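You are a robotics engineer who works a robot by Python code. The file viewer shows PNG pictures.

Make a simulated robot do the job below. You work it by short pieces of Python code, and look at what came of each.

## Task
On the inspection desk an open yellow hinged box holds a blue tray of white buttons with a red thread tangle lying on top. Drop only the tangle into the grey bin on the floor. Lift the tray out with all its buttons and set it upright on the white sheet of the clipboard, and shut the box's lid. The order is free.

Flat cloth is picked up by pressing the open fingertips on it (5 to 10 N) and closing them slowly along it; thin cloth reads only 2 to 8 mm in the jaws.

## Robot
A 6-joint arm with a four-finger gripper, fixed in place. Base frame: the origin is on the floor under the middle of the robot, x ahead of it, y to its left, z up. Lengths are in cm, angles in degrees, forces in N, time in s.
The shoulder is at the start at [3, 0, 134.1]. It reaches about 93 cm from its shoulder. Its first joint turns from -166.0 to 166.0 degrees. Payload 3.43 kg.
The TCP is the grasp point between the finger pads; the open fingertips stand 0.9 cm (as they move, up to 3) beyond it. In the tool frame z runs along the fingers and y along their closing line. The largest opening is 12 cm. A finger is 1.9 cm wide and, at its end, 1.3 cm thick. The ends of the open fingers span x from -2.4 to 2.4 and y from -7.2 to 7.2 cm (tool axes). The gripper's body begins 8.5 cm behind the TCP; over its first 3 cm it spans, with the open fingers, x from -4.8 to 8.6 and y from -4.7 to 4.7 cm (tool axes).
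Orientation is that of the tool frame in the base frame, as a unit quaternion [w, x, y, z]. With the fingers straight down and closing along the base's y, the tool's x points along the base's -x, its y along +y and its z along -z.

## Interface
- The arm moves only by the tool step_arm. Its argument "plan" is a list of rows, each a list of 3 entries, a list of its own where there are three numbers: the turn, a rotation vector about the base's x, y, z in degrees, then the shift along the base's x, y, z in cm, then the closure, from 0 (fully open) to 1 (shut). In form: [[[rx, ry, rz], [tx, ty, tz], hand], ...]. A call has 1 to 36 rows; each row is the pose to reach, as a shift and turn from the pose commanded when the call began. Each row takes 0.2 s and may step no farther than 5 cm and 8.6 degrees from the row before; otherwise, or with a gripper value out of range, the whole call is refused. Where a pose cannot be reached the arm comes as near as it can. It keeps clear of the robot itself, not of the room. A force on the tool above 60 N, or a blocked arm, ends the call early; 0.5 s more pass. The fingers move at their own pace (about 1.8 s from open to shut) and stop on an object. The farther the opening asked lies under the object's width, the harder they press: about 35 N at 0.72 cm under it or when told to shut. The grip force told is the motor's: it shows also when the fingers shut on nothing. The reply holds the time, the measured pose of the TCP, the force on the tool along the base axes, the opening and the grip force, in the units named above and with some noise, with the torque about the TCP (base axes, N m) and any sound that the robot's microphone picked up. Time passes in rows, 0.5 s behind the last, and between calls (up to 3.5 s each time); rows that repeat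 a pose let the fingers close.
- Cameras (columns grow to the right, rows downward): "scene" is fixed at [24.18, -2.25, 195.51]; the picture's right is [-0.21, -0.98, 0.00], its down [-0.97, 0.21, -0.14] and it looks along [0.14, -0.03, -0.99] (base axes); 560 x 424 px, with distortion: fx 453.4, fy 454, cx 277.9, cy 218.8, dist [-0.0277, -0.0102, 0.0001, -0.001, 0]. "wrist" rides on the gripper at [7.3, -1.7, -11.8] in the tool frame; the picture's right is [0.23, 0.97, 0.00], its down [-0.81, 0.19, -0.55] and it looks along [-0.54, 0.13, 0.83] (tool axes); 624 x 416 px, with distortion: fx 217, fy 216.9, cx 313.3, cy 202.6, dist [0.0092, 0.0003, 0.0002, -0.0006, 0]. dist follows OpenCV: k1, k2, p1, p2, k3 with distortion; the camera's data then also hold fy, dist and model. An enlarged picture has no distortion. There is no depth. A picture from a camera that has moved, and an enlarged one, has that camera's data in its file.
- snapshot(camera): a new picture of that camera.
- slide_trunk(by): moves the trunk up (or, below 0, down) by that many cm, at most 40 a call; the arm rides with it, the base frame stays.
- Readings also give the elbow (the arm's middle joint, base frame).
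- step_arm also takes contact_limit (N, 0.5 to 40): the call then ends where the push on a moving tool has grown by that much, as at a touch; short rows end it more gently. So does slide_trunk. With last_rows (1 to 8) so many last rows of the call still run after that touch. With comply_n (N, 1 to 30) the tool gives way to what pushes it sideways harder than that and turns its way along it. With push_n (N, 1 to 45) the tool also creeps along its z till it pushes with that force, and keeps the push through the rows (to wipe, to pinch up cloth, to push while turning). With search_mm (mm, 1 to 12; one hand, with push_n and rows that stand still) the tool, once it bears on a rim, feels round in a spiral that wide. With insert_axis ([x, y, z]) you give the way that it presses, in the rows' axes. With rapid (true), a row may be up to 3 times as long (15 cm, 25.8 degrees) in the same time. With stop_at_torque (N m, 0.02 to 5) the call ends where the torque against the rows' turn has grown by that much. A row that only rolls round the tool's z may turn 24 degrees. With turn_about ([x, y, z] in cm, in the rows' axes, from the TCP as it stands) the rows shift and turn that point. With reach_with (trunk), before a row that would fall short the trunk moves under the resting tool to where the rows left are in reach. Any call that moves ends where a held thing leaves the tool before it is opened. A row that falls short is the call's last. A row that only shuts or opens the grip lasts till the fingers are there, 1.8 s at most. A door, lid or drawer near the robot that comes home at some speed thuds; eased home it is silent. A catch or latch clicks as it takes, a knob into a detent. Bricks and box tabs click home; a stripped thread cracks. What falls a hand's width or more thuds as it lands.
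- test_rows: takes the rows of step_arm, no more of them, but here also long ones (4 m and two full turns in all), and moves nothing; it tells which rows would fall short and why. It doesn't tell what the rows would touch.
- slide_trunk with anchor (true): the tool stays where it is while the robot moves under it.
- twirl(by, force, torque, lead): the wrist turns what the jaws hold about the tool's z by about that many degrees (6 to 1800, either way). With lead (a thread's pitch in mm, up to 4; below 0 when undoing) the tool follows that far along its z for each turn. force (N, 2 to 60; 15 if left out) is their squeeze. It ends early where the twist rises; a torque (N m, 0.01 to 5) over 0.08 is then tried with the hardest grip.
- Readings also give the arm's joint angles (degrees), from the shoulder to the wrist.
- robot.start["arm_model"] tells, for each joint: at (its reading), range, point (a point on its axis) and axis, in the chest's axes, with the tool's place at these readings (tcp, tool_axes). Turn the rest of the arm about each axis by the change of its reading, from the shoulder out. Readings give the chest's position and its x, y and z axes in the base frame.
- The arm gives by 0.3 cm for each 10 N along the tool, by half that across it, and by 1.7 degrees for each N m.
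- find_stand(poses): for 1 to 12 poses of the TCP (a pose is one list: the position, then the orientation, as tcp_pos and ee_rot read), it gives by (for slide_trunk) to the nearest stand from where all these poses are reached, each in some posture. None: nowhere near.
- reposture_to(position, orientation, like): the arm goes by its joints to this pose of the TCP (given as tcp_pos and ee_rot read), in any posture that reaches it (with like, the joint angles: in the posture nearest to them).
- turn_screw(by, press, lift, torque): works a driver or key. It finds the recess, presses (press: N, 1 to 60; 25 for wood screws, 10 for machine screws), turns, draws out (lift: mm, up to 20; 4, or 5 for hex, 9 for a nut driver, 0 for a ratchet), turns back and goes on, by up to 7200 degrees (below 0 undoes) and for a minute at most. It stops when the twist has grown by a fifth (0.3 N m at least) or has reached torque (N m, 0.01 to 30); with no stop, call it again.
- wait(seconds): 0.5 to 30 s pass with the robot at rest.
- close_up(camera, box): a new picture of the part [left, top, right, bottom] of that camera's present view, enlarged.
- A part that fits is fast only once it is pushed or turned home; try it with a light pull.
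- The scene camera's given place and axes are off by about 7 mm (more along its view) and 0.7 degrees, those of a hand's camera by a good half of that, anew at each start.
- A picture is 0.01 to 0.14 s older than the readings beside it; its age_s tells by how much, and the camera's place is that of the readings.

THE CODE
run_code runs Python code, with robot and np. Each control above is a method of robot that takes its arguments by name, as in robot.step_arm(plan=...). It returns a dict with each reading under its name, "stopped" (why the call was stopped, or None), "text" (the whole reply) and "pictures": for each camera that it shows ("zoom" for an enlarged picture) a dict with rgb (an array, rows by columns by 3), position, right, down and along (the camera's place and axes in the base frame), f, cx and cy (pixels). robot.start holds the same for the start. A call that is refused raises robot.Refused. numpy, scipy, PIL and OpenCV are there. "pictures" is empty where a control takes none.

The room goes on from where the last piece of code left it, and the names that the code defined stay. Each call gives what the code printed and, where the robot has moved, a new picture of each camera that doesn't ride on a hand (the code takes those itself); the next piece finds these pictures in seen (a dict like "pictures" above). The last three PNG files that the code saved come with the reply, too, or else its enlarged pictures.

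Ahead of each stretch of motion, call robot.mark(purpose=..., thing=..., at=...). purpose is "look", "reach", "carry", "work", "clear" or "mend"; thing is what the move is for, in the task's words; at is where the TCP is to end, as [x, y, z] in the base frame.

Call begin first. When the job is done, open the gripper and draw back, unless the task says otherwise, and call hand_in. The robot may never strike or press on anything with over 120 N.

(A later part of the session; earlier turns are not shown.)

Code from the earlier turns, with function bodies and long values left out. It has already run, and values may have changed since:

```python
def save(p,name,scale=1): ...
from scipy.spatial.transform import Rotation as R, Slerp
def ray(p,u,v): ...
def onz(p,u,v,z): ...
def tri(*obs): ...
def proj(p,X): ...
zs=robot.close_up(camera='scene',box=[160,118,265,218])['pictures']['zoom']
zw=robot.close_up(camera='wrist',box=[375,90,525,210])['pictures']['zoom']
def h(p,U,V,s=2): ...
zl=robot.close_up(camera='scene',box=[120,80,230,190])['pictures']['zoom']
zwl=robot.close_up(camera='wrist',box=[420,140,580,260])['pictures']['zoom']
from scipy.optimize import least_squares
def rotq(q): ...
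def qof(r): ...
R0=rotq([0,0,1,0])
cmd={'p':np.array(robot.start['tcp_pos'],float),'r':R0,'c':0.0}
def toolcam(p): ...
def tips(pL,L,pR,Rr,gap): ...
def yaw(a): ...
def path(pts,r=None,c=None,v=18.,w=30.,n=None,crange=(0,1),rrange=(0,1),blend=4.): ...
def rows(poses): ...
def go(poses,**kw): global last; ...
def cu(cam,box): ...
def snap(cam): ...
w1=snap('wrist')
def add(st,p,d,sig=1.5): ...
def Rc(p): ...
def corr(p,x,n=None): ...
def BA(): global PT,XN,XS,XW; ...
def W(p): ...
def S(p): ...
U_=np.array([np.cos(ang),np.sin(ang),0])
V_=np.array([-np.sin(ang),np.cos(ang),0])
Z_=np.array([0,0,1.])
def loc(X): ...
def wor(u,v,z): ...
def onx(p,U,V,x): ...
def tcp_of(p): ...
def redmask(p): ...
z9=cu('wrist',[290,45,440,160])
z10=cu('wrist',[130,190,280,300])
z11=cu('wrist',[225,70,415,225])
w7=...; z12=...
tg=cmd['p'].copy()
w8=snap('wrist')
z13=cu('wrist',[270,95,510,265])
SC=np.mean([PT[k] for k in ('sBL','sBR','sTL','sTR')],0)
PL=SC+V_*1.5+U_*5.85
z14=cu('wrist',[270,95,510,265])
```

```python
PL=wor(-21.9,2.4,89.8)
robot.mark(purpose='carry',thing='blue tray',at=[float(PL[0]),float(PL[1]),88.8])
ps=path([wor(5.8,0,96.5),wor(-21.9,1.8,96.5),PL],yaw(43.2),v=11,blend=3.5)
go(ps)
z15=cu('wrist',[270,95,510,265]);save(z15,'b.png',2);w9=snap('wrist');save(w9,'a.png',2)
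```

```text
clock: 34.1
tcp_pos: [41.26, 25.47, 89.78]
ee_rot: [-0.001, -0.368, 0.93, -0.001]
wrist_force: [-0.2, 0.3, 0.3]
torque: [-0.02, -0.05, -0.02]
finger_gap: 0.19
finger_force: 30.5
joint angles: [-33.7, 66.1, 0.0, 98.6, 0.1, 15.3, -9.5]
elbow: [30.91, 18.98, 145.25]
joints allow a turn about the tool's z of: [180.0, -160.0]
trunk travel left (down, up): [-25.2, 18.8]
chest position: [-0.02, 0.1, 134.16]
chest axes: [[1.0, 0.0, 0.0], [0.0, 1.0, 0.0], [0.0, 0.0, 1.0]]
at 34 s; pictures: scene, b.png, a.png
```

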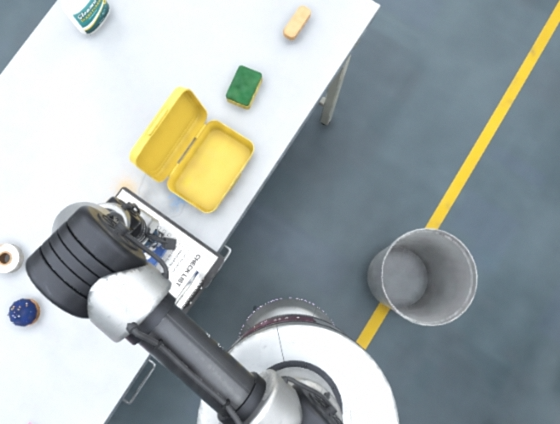

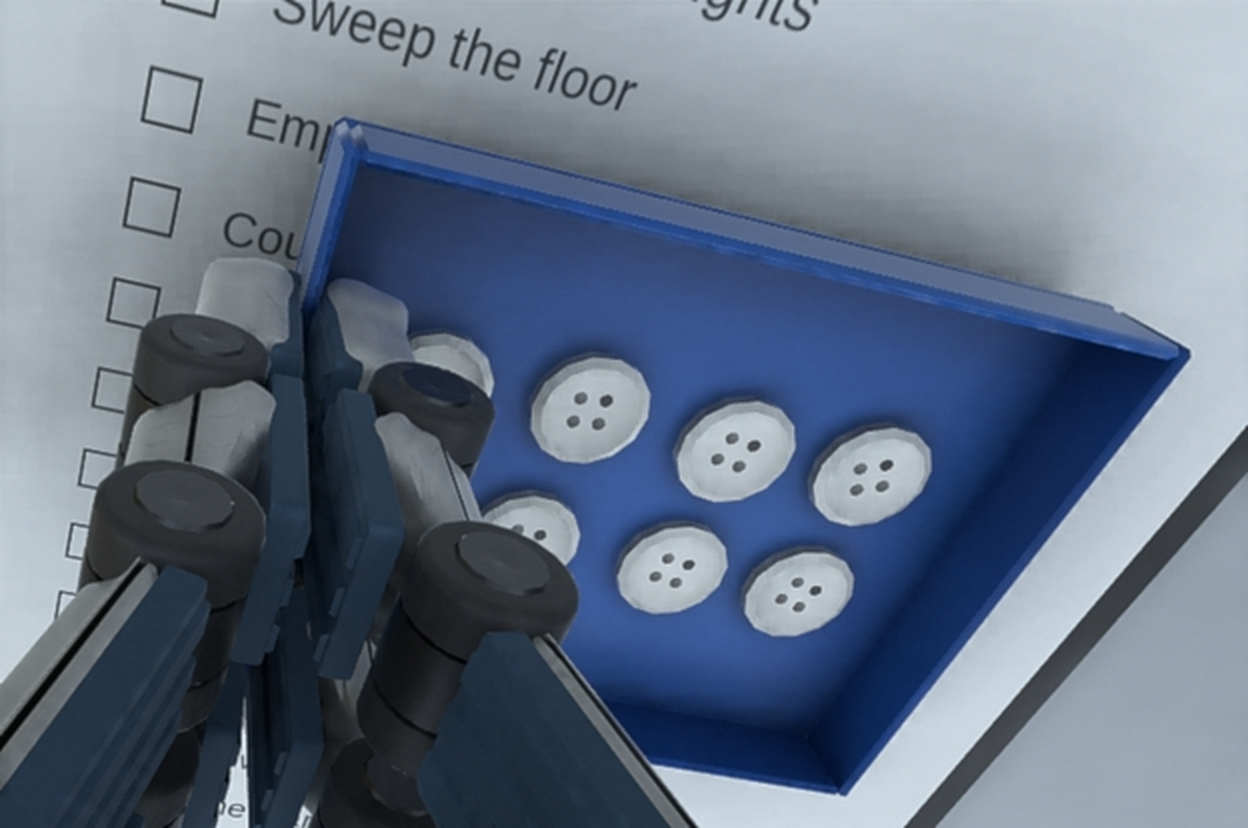

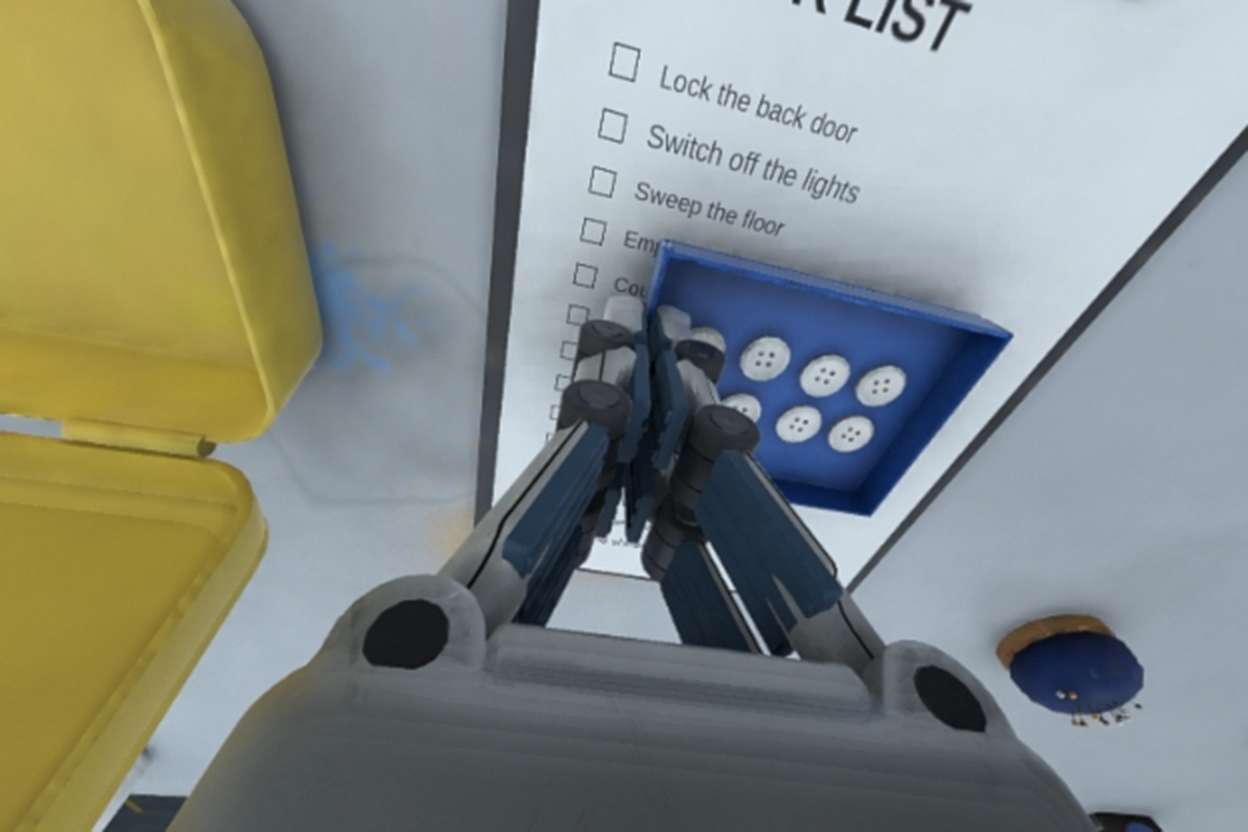

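```python
p=cmd['p'].copy()
go([(p-Z_*d,cmd['r'],1) for d in np.r_[.25,.5,np.arange(.65,1.75,.12)]],contact_limit=2.5)
z16=cu('wrist',[270,95,510,265]);save(z16,'b.png',2);print(loc(tcp_of(z16)))
```

```text
clock: 36.0
tcp_pos: [41.25, 25.59, 88.83]
ee_rot: [0.0, -0.368, 0.93, 0.0]
wrist_force: [-1.0, -0.3, 0.3]
torque: [0.01, -0.01, -0.01]
finger_gap: 0.19
finger_force: 30.9
joint angles: [-33.7, 67.4, 0.0, 97.7, 0.3, 14.9, -9.7]
elbow: [31.32, 18.8, 144.18]
joints allow a turn about the tool's z of: [180.0, -160.0]
trunk travel left (down, up): [-25.2, 18.8]
chest position: [-0.03, 0.09, 134.16]
chest axes: [[1.0, 0.0, 0.0], [0.0, 1.0, 0.0], [0.0, 0.0, 1.0]]
stopped in row 7: the force on the tool changed by as much as was asked; the commanded pose now lies on the row's line, as far along as the tool got
[-21.91   2.41  88.92]
at 36 s; pictures: scene, b.png
```

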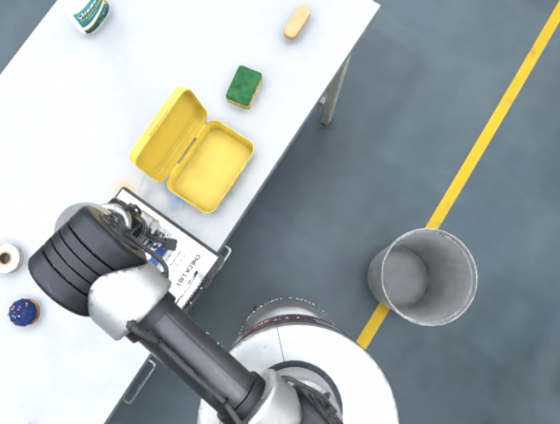

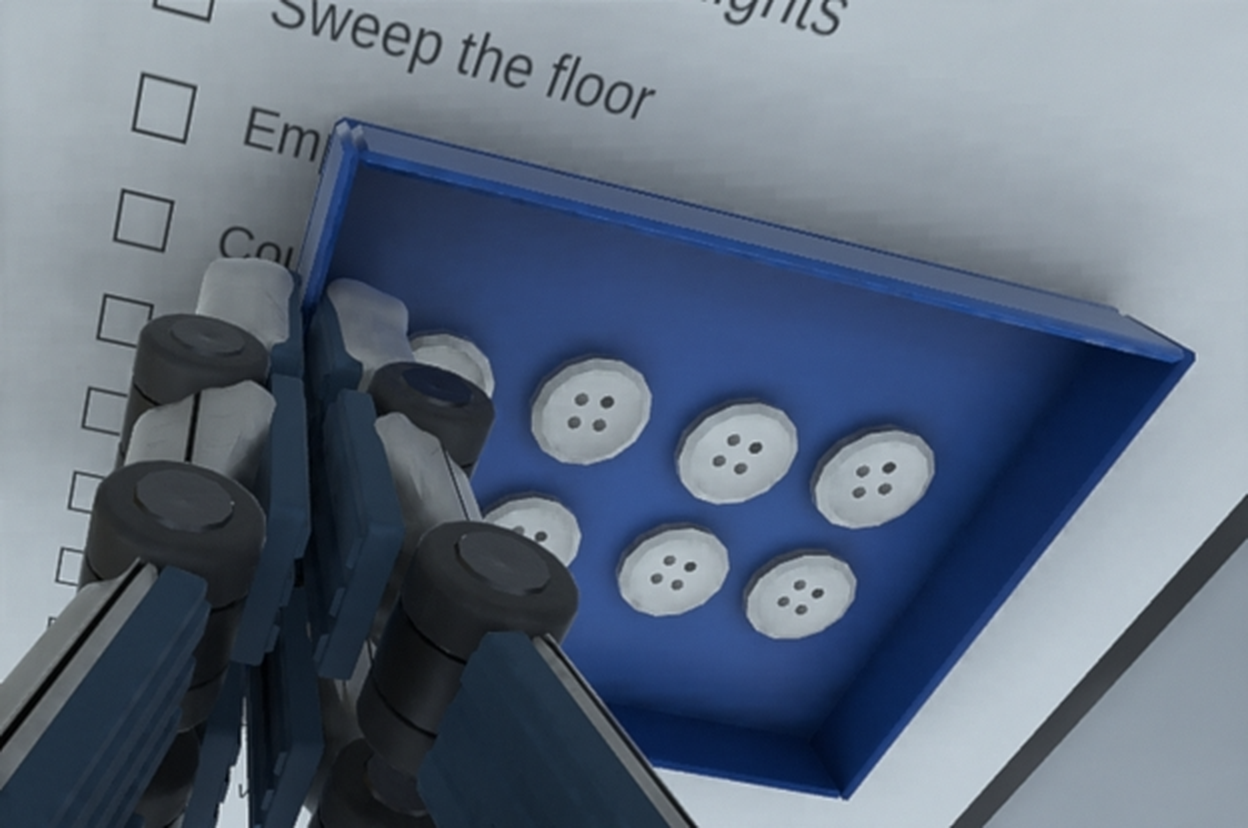

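```python
z17=cu('wrist',[0,180,180,416]);save(z17,'a.png',2)
zl2=cu('scene',[120,80,230,190]);save(zl2,'b.png',2)
w10=snap('wrist');save(w10,'c.png',2)
```

```text
at 36 s; pictures: a.png, b.png, c.png
```

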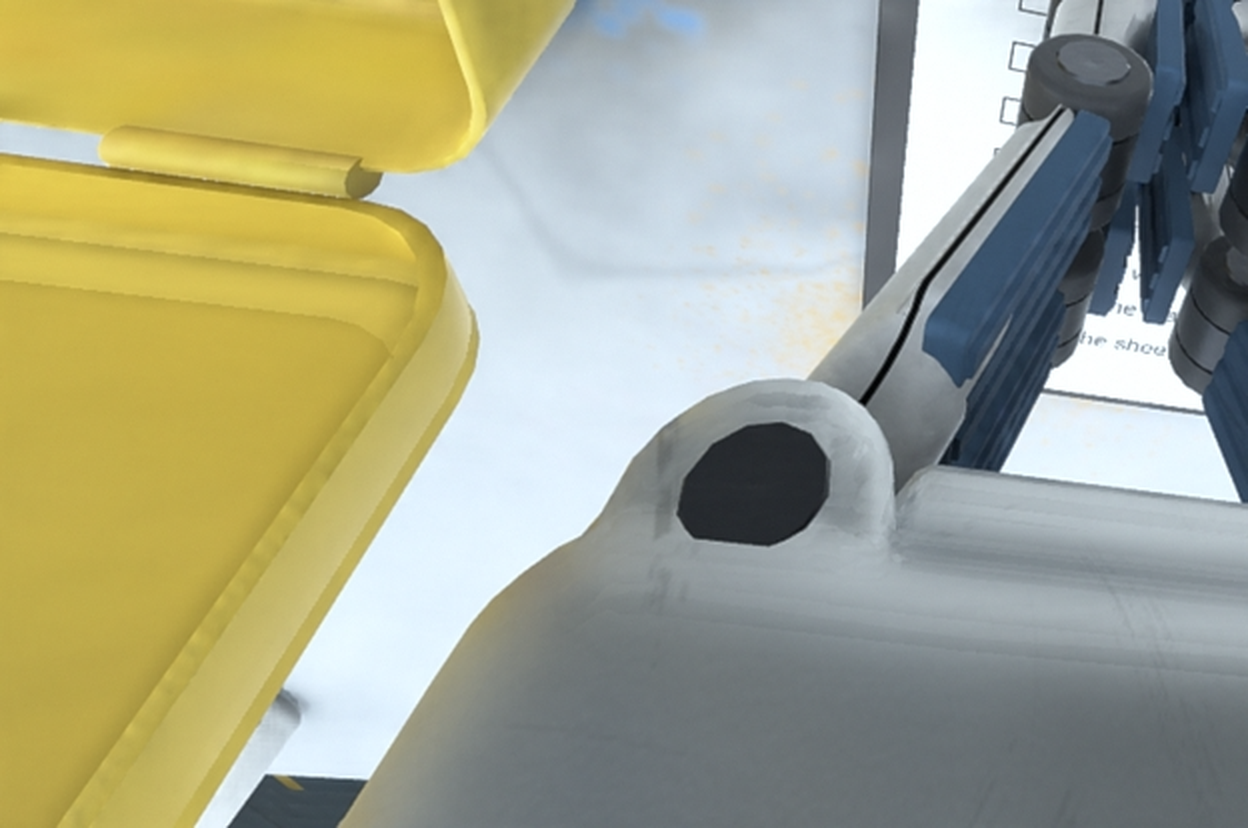

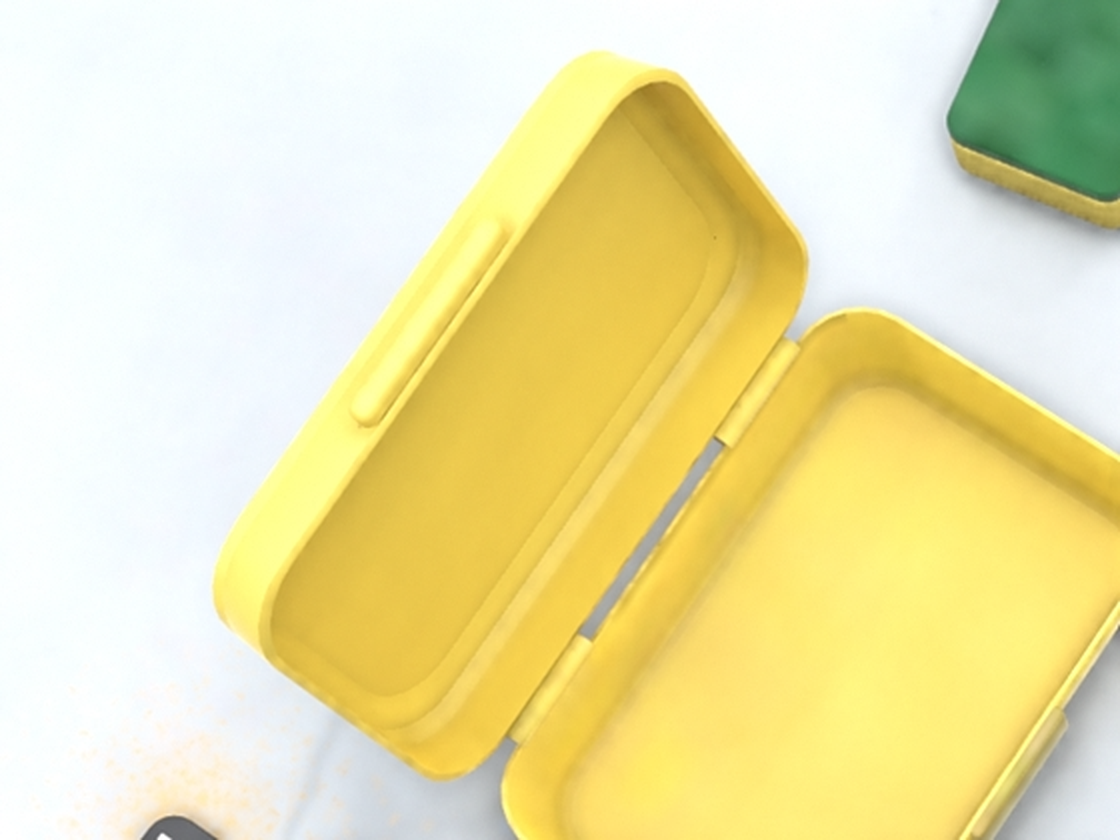

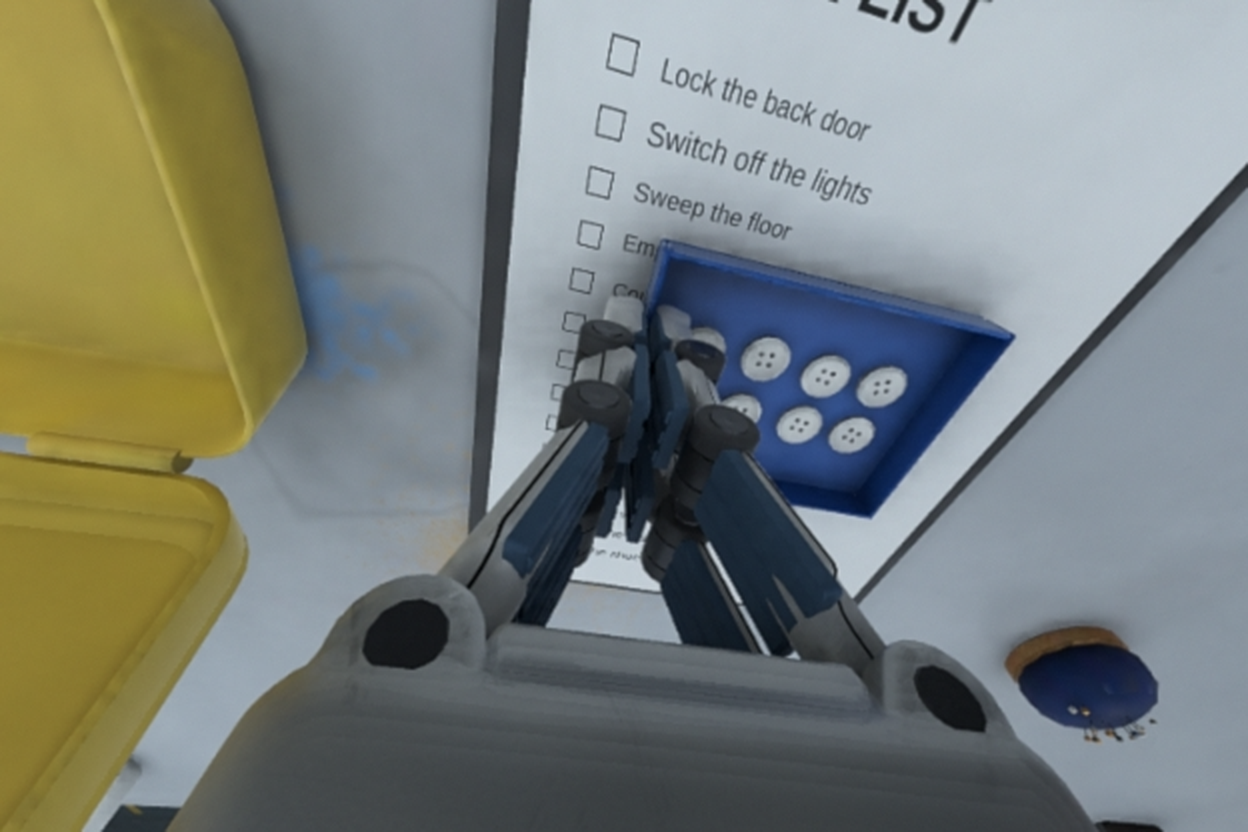

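```python
X,e=tri(h(S(zl2),516,738),h(W(z17),364,182),h(W(zwl),580,172));print('hinge end',loc(X),e);HG=loc(X)
X,e=tri(h(S(zl2),585,637),h(W(z17),112,147),h(W(zwl),433,236));print('hinge in',loc(X),e)
X,e=tri(h(S(zl2),792,341),h(W(z10),540,528));print('hinge far',loc(X),e)
X,e=tri(h(S(zl),362,418),h(W(zwl),790,630),h(W(w1),642,631));print('lid tab end',loc(X),e)
def onpl(p,U,V,P0,n):
    o,d=ray(*h(p,U,V));return o+d*((P0-o)@n)/(d@n)
for a in [(443,285),(290,525),(95,815),(478,345),(340,595),(195,825)]: print('side',loc(onpl(W(z17),*a,wor(-10.6,0,0),U_)))
th=np.radians(105);Sd=-V_*np.cos(th)+Z_*np.sin(th);Td=V_*np.sin(th)+Z_*np.cos(th);H0=wor(0,7.2,89.3)
for a in [(330,510),(560,180),(275,462),(505,135),(430,320),(445,340)]:
    X=onpl(S(zl2),*a,H0+Sd*14,Sd);print('front wall',loc(X),'t',((X-H0)@Td).round(2))
```

```text
hinge end [-7.99  7.12 89.37] [0.07, 0.08, 0.05]
hinge in [-3.96  7.12 89.35] [0.04, 0.07, 0.09]
hinge far [ 7.78  7.15 89.3 ] [0.03, 0.03]
lid tab end [ -3.56  11.44 102.95] [0.04, 0.04, 0.06]
side [-10.6    7.38  91.23]
side [-10.6    8.59  94.57]
side [-10.6    9.46  97.42]
side [-10.6    9.18  91.09]
side [-10.6   10.64  94.62]
side [-10.6   11.28  97.11]
front wall [ -6.21  10.7  102.86] t -0.12
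front wall [  5.34  10.84 102.82] t 0.01
front wall [ -5.85  13.11 102.21] t 2.37
front wall [  5.73  13.22 102.18] t 2.48
front wall [-6.000e-02  1.166e+01  1.026e+02] t 0.86
front wall [ -0.35  10.87 102.81] t 0.04
at 36 s; pictures: none, as the robot has not moved
```

```python
HV,HZ,HL=7.13,89.35,2.75
def ext(g): return 2.9-(5.5-np.sqrt(5.5**2-(g/2-1.68)**2))
def lidpose(th,m=0.,g=None,phi=None,sr=None,y=-45):
    if phi is None: phi=np.interp(th,[0,20,45,75,90],[32,29,20,5,0])
    d=np.radians(90-th-phi);t=np.radians(th);f=np.radians(phi)
    if sr is None: sr=np.interp(th,[0,40,75],[10.4,10.5,11])
    tt=HL+m+max(0,(13.3-sr)*np.tan(-d))
    if g is None: g=max(4.2,(14.55-sr)*np.sin(d)+(HL-.3)*np.cos(d)+.6)
    tip=np.array([HV,HZ])+sr*np.array([-np.cos(t),np.sin(t)])+tt*np.array([np.sin(t),np.cos(t)])
    c=tip-g/2*np.array([np.cos(f),np.sin(f)])-ext(g)*np.array([np.sin(f),-np.cos(f)])
    return wor(0,c[0],c[1]),R.from_rotvec(U_*phi,degrees=True)*yaw(y),1-g/12
P0=lidpose(105,m=1.2,g=6)
print(loc(P0[0]),lidpose(0)[1].apply([0,0,1])@V_)
ps=path([wor(-21.9,2.4,96),wor(-17,7.5,109.5),P0[0]*[1,1,0]+Z_*110.5,P0[0]*[1,1,0]+Z_*106.5],P0[1],P0[2],v=18,w=38,rrange=(.12,.95),crange=(.2,.8),blend=5)
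for p,r,c in ps: print(loc(p))
arc=[lidpose(t) for t in np.arange(105,-1,-7.5)]
for p,r,c in arc: print(loc(p),round(12*(1-c),2))
print(robot.test_rows(plan=rows(ps[::2]+[P0]+arc))['text'])
```

```text
[ -0.    11.39 101.53] 0.5299192642332049
[-21.89   2.51  89.14]
[-21.89   2.49  90.06]
[-21.89   2.47  91.59]
[-21.84   2.49  93.73]
[-21.45   2.88  96.43]
[-20.73   3.62  99.15]
[-19.82   4.57 101.74]
[-18.88   5.54 104.32]
[-17.74   6.53 106.8 ]
[-15.81   7.51 108.71]
[-13.21   8.35 109.66]
[-10.38   9.01 109.89]
[ -7.55   9.66 110.06]
[ -4.72  10.31 110.22]
[ -2.04  10.92 110.13]
[ -0.21  11.34 109.21]
[ -0.    11.39 107.73]
[ -0.    11.39 106.81]
[ -0.    11.39 106.5 ]
[ -0.    11.13 101.99] 4.2
[  0.     9.49 102.74] 4.2
[ -0.     7.78 103.23] 4.2
[ -0.    6.2 103.4] 4.2
[ -0.     4.6  103.38] 4.2
[  0.     2.99 103.  ] 4.2
[ -0.     1.44 102.43] 4.2
[ 0.0000e+00 -5.0000e-02  1.0166e+02] 4.29
[ -0.   -1.5 100.7] 4.5
[-0.   -2.81 99.64] 4.74
[-0.   -4.01 98.48] 4.93
[ 0.   -5.06 97.19] 5.09
[ 0.   -5.92 95.85] 5.25
[ 0.   -6.58 94.47] 5.36
[-0.   -7.05 93.04] 5.42
every row is in reach
at 36 s; pictures: scene
```

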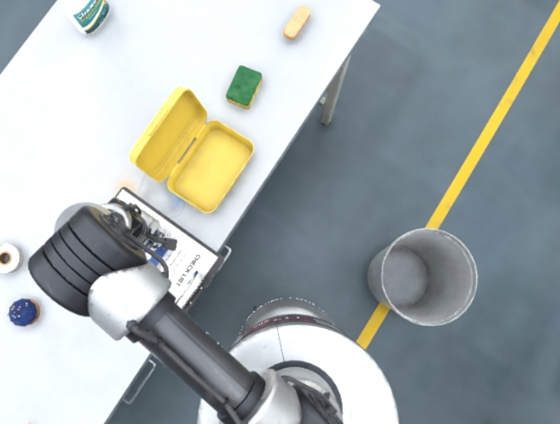

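```python
AM=robot.start['arm_model']
def fk(q):
    Rm=R.identity();t=np.zeros(3)
    for a,p,q0,qq in zip(AM['axis'],AM['point'],AM['at'],q):
        r=R.from_rotvec(np.array(a)*(qq-q0),degrees=True);p=np.array(p);t=t+Rm.apply(p-r.apply(p));Rm=Rm*r
    return t+Rm.apply(AM['tcp'])+[0,0.09,134.16],Rm*R0
def ik(p,r,q):
    s=least_squares(lambda x:np.r_[fk(x)[0]-p,(fk(x)[1]*r.inv()).as_rotvec()*30,(x-q)*1e-4],q);return s.x
q=np.array(last['joint angles'],float)
for p,r,c in ps[::4]+arc: q=ik(p,r,q);print(q.round(0))
robot.mark(purpose='clear',thing='blue tray',at=list(map(float,cmd['p']+Z_*4)))
p=cmd['p'].copy()
go([(p+Z_*dz,cmd['r'],1-g/12) for g,dz in ((.7,0),(1.3,.05),(1.7,.12),(1.7,.3),(1.7,1.0),(1.7,2.2),(1.7,4.0))])
save(snap('wrist'),'a.png',2)
```

```text
[-34.  67.  -0.  98.  -0.  15. -10.]
[-33.  57.  -0. 103.  -0.  20.  -3.]
[-30.  47.  -0.  96.   0.  37.  23.]
[-21.  52.  -0.  79.   0.  50.  44.]
[-15.  62.  -0.  62.   0.  56.  60.]
[-15.  68.  -0.  61.   0.  52.  60.]
[-14.  64.  -0.  67.   0.  49.  59.]
[-13.  62.  -0.  72.   0.  47.  58.]
[-12.  58.  -0.  79.   2.  41.  55.]
[-11.  55.  -0.  86.   5.  35.  52.]
[-9. 53. -0. 92. 11. 28. 44.]
[-6. 52. -0. 98. 22. 21. 32.]
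[ -4.  51.   0. 103.  40.  17.  11.]
[ -2.  52.   0. 108.  67.  15. -18.]
[  1.  53.   0. 111.  88.  16. -42.]
[  3.  54.   0. 113. 104.  19. -60.]
[  5.  56.   0. 115. 113.  23. -72.]
[  7.  59.   0. 115. 118.  26. -79.]
[  8.  61.   0. 115. 121.  29. -83.]
[  9.  64.   0. 114. 123.  31. -87.]
clock: 38.2
tcp_pos: [41.02, 25.47, 93.01]
ee_rot: [0.0, -0.368, 0.93, 0.0]
wrist_force: [-0.5, -0.1, -0.4]
torque: [0.01, 0.02, 0.04]
finger_gap: 1.67
finger_force: 0.1
joint angles: [-33.8, 61.3, 0.0, 101.8, 0.3, 16.9, -9.6]
elbow: [30.11, 18.12, 147.63]
joints allow a turn about the tool's z of: [180.0, -160.0]
trunk travel left (down, up): [-25.2, 18.8]
chest position: [0.01, 0.1, 134.16]
chest axes: [[1.0, 0.0, -0.0002], [0.0, 1.0, -0.0001], [0.0002, 0.0001, 1.0]]
at 38 s; pictures: scene, a.png
```

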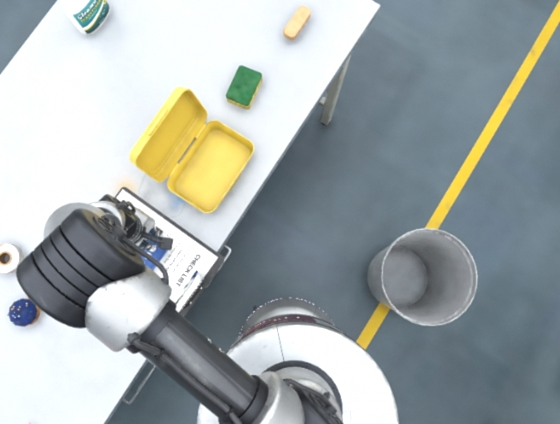

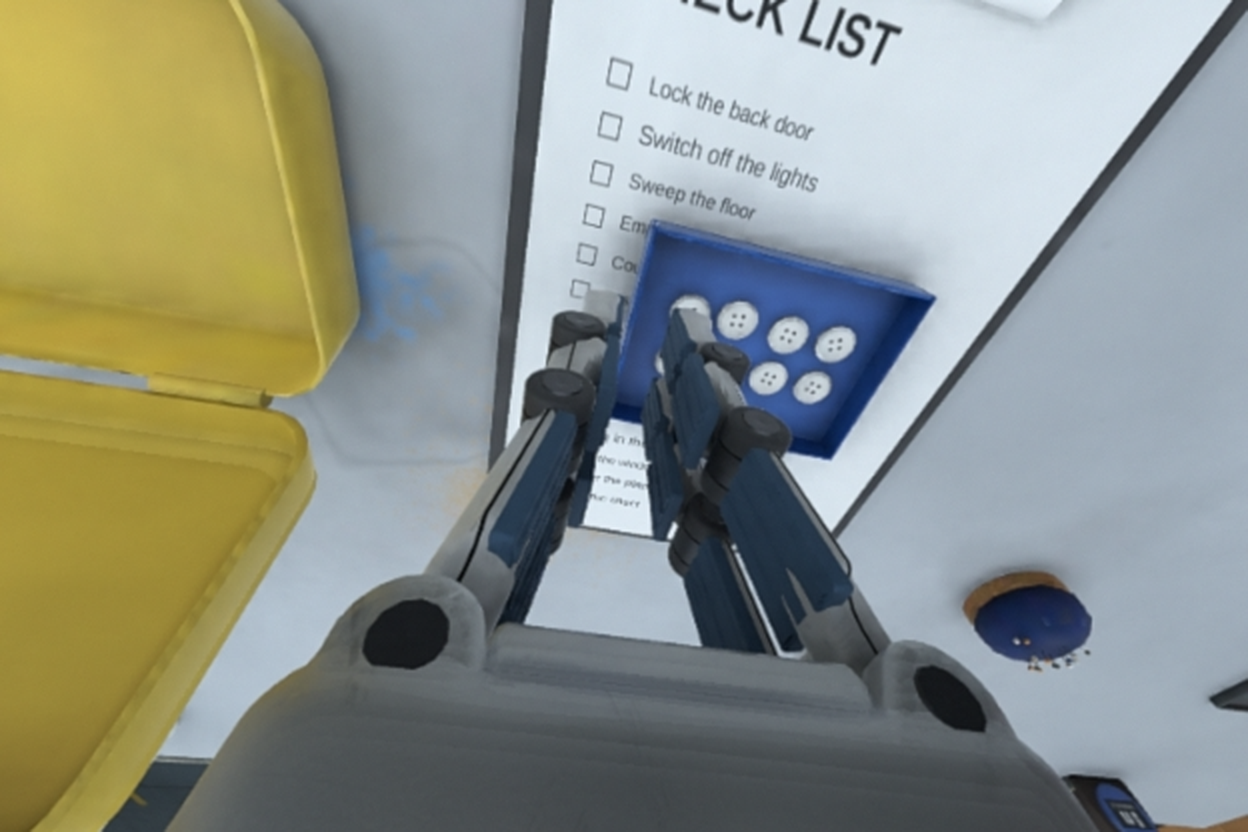

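```python
robot.mark(purpose='reach',thing="box's lid",at=list(map(float,P0[0])))
ps=path([wor(-18,6.5,109.5),P0[0]*[1,1,0]+Z_*110.5,P0[0]*[1,1,0]+Z_*107],P0[1],P0[2],v=18,w=38,rrange=(.04,.98),crange=(.15,.8),blend=6)
go(ps)
w11=snap('wrist');save(w11,'a.png',2);print(loc(tcp_of(w11)))
z18=cu('wrist',[190,20,440,290]);save(z18,'b.png',2)
save(cu('scene',[55,180,240,340]),'c.png',1.5)
```

```text
clock: 41.9
tcp_pos: [62.83, 16.46, 107.09]
ee_rot: [-0.001, 0.383, 0.924, -0.001]
wrist_force: [1.0, 0.2, 0.0]
torque: [-0.01, -0.03, 0.01]
finger_gap: 6.0
finger_force: 0.1
joint angles: [-15.3, 62.5, 0.0, 61.6, -0.1, 55.9, 60.5]
elbow: [34.81, 8.9, 147.06]
joints allow a turn about the tool's z of: [110.0, -230.0]
trunk travel left (down, up): [-25.2, 18.8]
chest position: [-0.01, 0.1, 134.16]
chest axes: [[1.0, 0.0, -0.0001], [0.0, 1.0, -0.0001], [0.0001, 0.0001, 1.0]]
[-8.0000e-02  1.1290e+01  1.0711e+02]
at 42 s; pictures: scene, a.png, b.png, c.png
```

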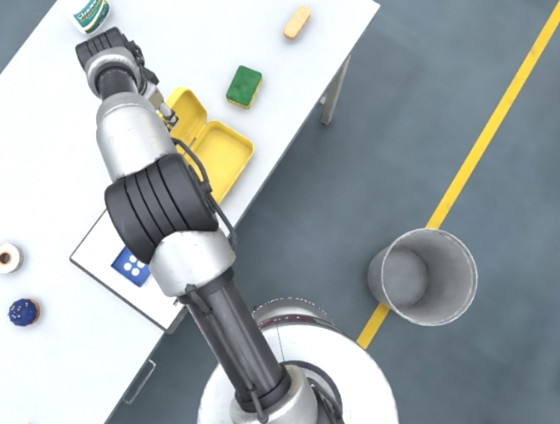

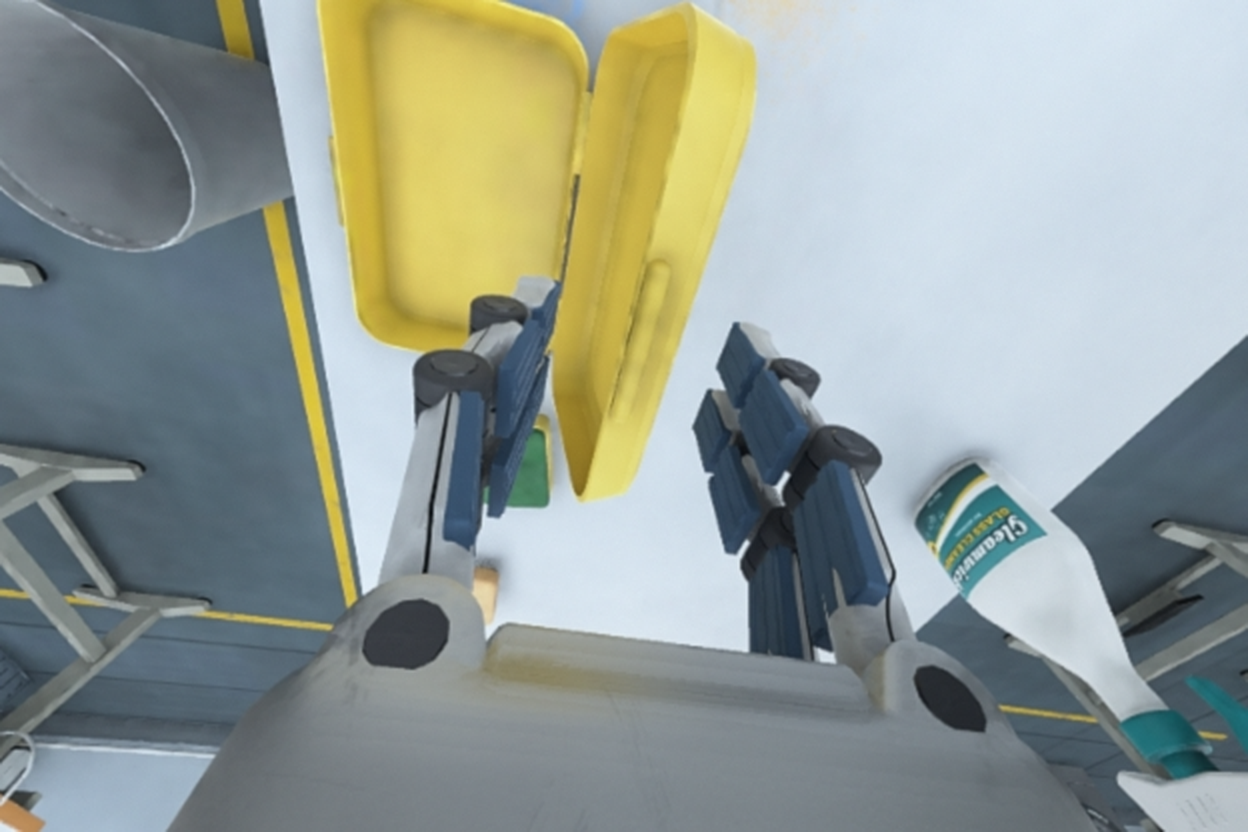

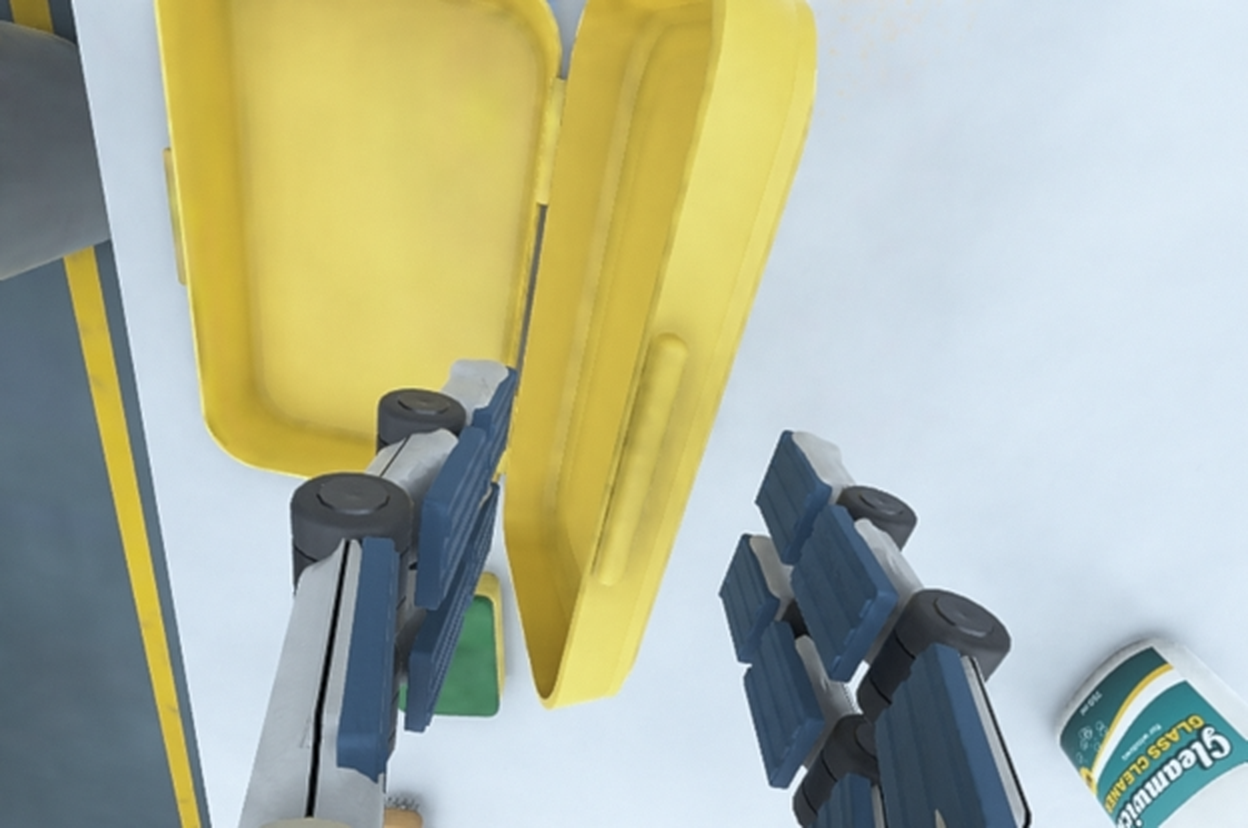

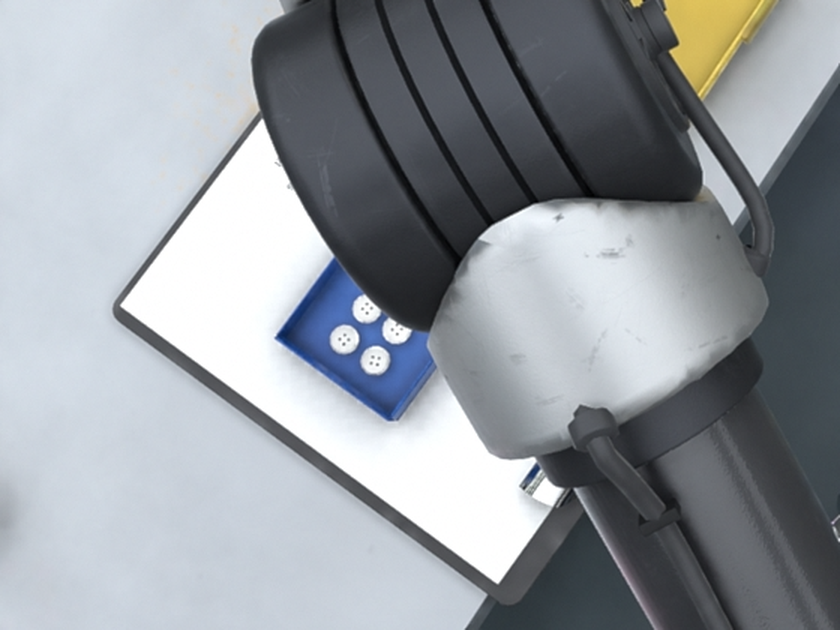

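```python
X,e=tri(h(S(zl),362,418),h(W(zwl),790,630),h(W(w1),642,631),h(W(z18),670,338));print('lid tab end',loc(X),e)
H0=wor(0,HV,HZ)
for a,s in [((668,240),14),((595,565),14),((755,300),13.3),((662,585),13.3),((740,300),13.8)]:
    X=onpl(W(z18),*a,H0+Sd*s,Sd);print(loc(X),'t',((X-H0)@Td).round(2))
```

```text
lid tab end [ -3.53  11.43 102.98] [0.02, 0.04, 0.08, 0.07]
[ -5.39  10.87 102.84] t 0.13
[  3.15  11.13 102.77] t 0.39
[ -4.43  13.42 101.43] t 2.95
[  4.31  13.49 101.42] t 3.02
[ -4.46  12.92 102.08] t 2.3
at 42 s; pictures: none, as the robot has not moved
```

```python
HL=3.0
P0=lidpose(105,m=1.0,g=6);print(loc(P0[0]))
go(path([P0[0]],v=9))
def gfun(th):
    phi=np.interp(th,[0,20,45,75,90],[32,29,20,5,0]);d=np.radians(90-th-phi);sr=np.interp(th,[0,40,75],[10.4,10.5,11])
    return max(np.interp(th,[75,105],[4.2,5.6]),(14.55-sr)*np.sin(d)+(HL-.4)*np.cos(d)+.5)
arc=[lidpose(105,m=.7,g=5.9),lidpose(105,m=.1,g=5.6)]+[lidpose(t,g=gfun(t)) for t in [101.5,97.5,93,88.5,84,80,76,72,68,64,60.5,57.5,55.7,55]]
robot.mark(purpose='work',thing="box's lid",at=list(map(float,lidpose(0)[0])))
go(arc)
w12=snap('wrist');save(w12,'a.png',2);save(cu('scene',[120,75,290,225]),'b.png',2)
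```

```text
[  0.    11.44 101.52]
clock: 43.3
tcp_pos: [62.97, 16.44, 101.52]
ee_rot: [0.0, 0.383, 0.924, 0.0]
wrist_force: [0.5, -0.4, 0.1]
torque: [-0.01, 0.01, 0.01]
finger_gap: 6.0
finger_force: 0.0
joint angles: [-15.4, 68.5, 0.0, 59.6, -0.1, 51.9, 60.5]
elbow: [35.95, 9.16, 143.2]
joints allow a turn about the tool's z of: [110.0, -230.0]
trunk travel left (down, up): [-25.2, 18.8]
chest position: [-0.03, 0.09, 134.16]
chest axes: [[1.0, 0.0, 0.0001], [0.0, 1.0, 0.0], [-0.0001, 0.0, 1.0]]
clock: 47.0
tcp_pos: [55.38, 8.88, 102.17]
ee_rot: [0.052, 0.379, 0.916, 0.118]
wrist_force: [-0.4, -0.6, 0.1]
torque: [-0.01, 0.02, -0.03]
finger_gap: 4.38
finger_force: 0.2
joint angles: [-5.3, 51.1, 0.0, 101.8, 31.5, 18.0, 21.0]
elbow: [32.89, 2.53, 153.58]
joints allow a turn about the tool's z of: [150.0, -190.0]
trunk travel left (down, up): [-25.2, 18.8]
chest position: [-0.02, 0.09, 134.16]
chest axes: [[1.0, 0.0, 0.0], [0.0, 1.0, 0.0], [0.0, 0.0, 1.0]]
at 47 s; pictures: scene, a.png, b.png
```

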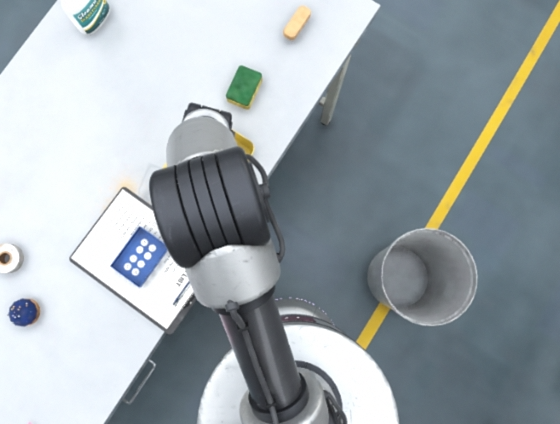

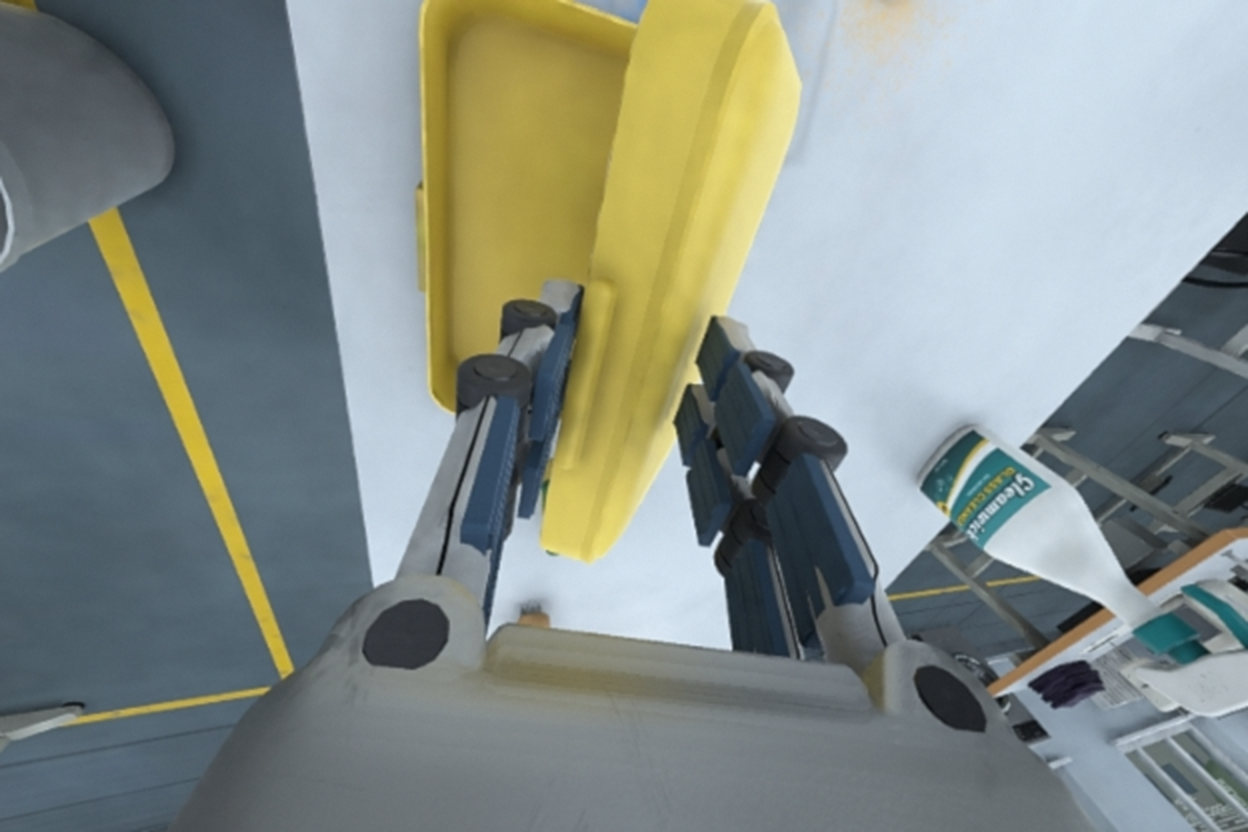

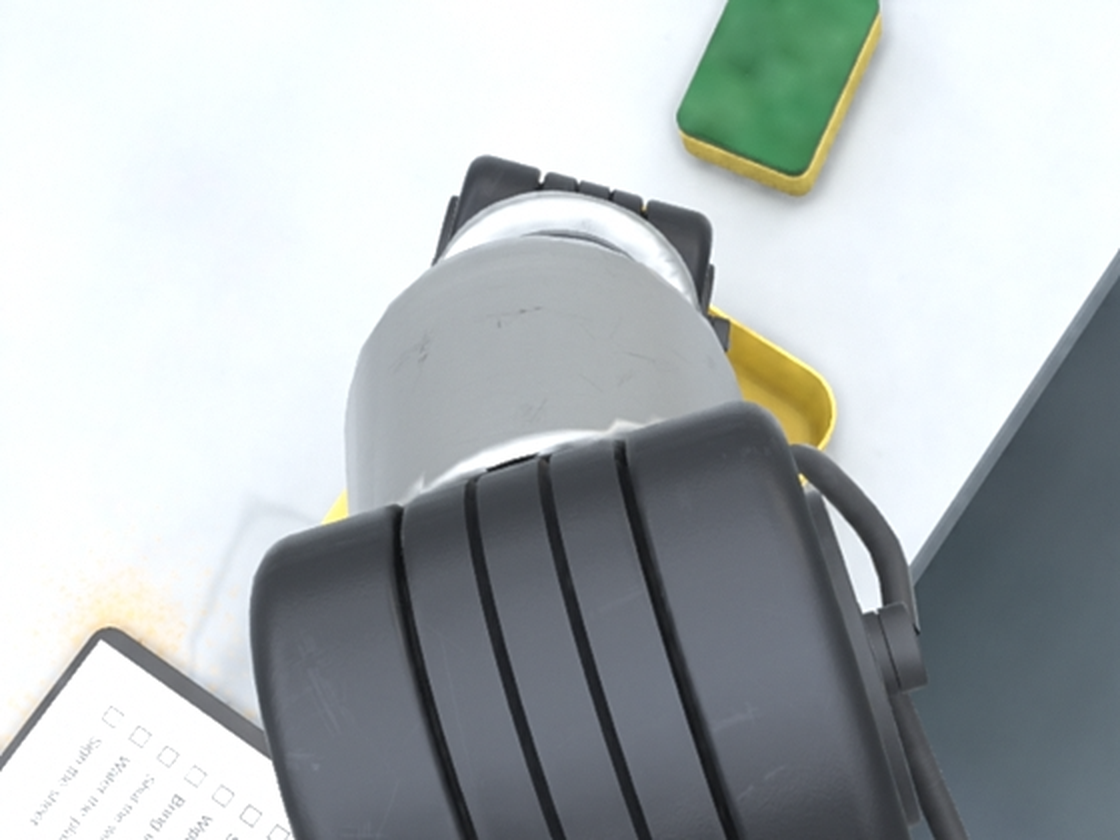

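```python
z19=cu('wrist',[245,125,395,255]);save(z19,'a.png',2)
def lidang(p,U,V):
    X=loc(onpl(W(p),U,V,wor(-3.53,0,0),U_));d=X[1:]-[HV,HZ];print(X,'r',np.linalg.norm(d).round(2),'angle',(np.degrees(np.arctan2(d[1],-d[0]))-2.5).round(1))
lidang(w12,600,282)
for th in (55,40,30,20,15,10,7,4,2,0):
    p,r,c=lidpose(th,g=gfun(th));g=12*(1-c)
    ft=loc(p+r.apply([0,-g/2,ext(g)]));d=ft[1:]-[HV,HZ]
    print(th,round(g,2),ft,'front tip r',np.linalg.norm(d).round(2),'ang',np.degrees(np.arctan2(d[1],-d[0])).round(1),'outer',loc(p+r.apply([0,-g/2-1.3,ext(g)])))
X,e=tri(h(W(z9),205,92),h(S(zs),803,478),h(W(zw),407,272));print('latch corner',loc(X),e)
```

```text
[ -3.53  -1.1  101.13] r 14.37 angle 52.6
55 4.26 [-0.   -0.67 98.75] front tip r 12.21 ang 50.3 outer [-1.000e-02 -1.920e+00  9.841e+01]
40 4.71 [-0.   -3.35 96.65] front tip r 12.77 ang 34.9 outer [-1.000e-02 -4.560e+00  9.617e+01]
30 4.95 [-0.   -4.92 95.06] front tip r 13.33 ang 25.4 outer [-1.00e-02 -6.09e+00  9.45e+01]
20 5.15 [-0.   -6.17 93.25] front tip r 13.86 ang 16.3 outer [-1.000e-02 -7.310e+00  9.262e+01]
15 5.25 [-0.   -6.73 92.34] front tip r 14.18 ang 12.2 outer [-1.00e-02 -7.86e+00  9.17e+01]
10 5.33 [-0.   -7.2  91.41] front tip r 14.48 ang 8.2 outer [-1.000e-02 -8.320e+00  9.075e+01]
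7 5.36 [-0.   -7.44 90.84] front tip r 14.65 ang 5.8 outer [-1.000e-02 -8.550e+00  9.017e+01]
4 5.38 [-0.   -7.64 90.27] front tip r 14.8 ang 3.6 outer [-1.000e-02 -8.750e+00  8.959e+01]
2 5.39 [-0.   -7.75 89.88] front tip r 14.89 ang 2.0 outer [-1.00e-02 -8.86e+00  8.92e+01]
0 5.4 [-0.   -7.85 89.49] front tip r 14.98 ang 0.5 outer [-1.00e-02 -8.95e+00  8.88e+01]
latch corner [ 2.33 -7.04 87.32] [0.01, 0.02, 0.01]
at 47 s; pictures: a.png
```

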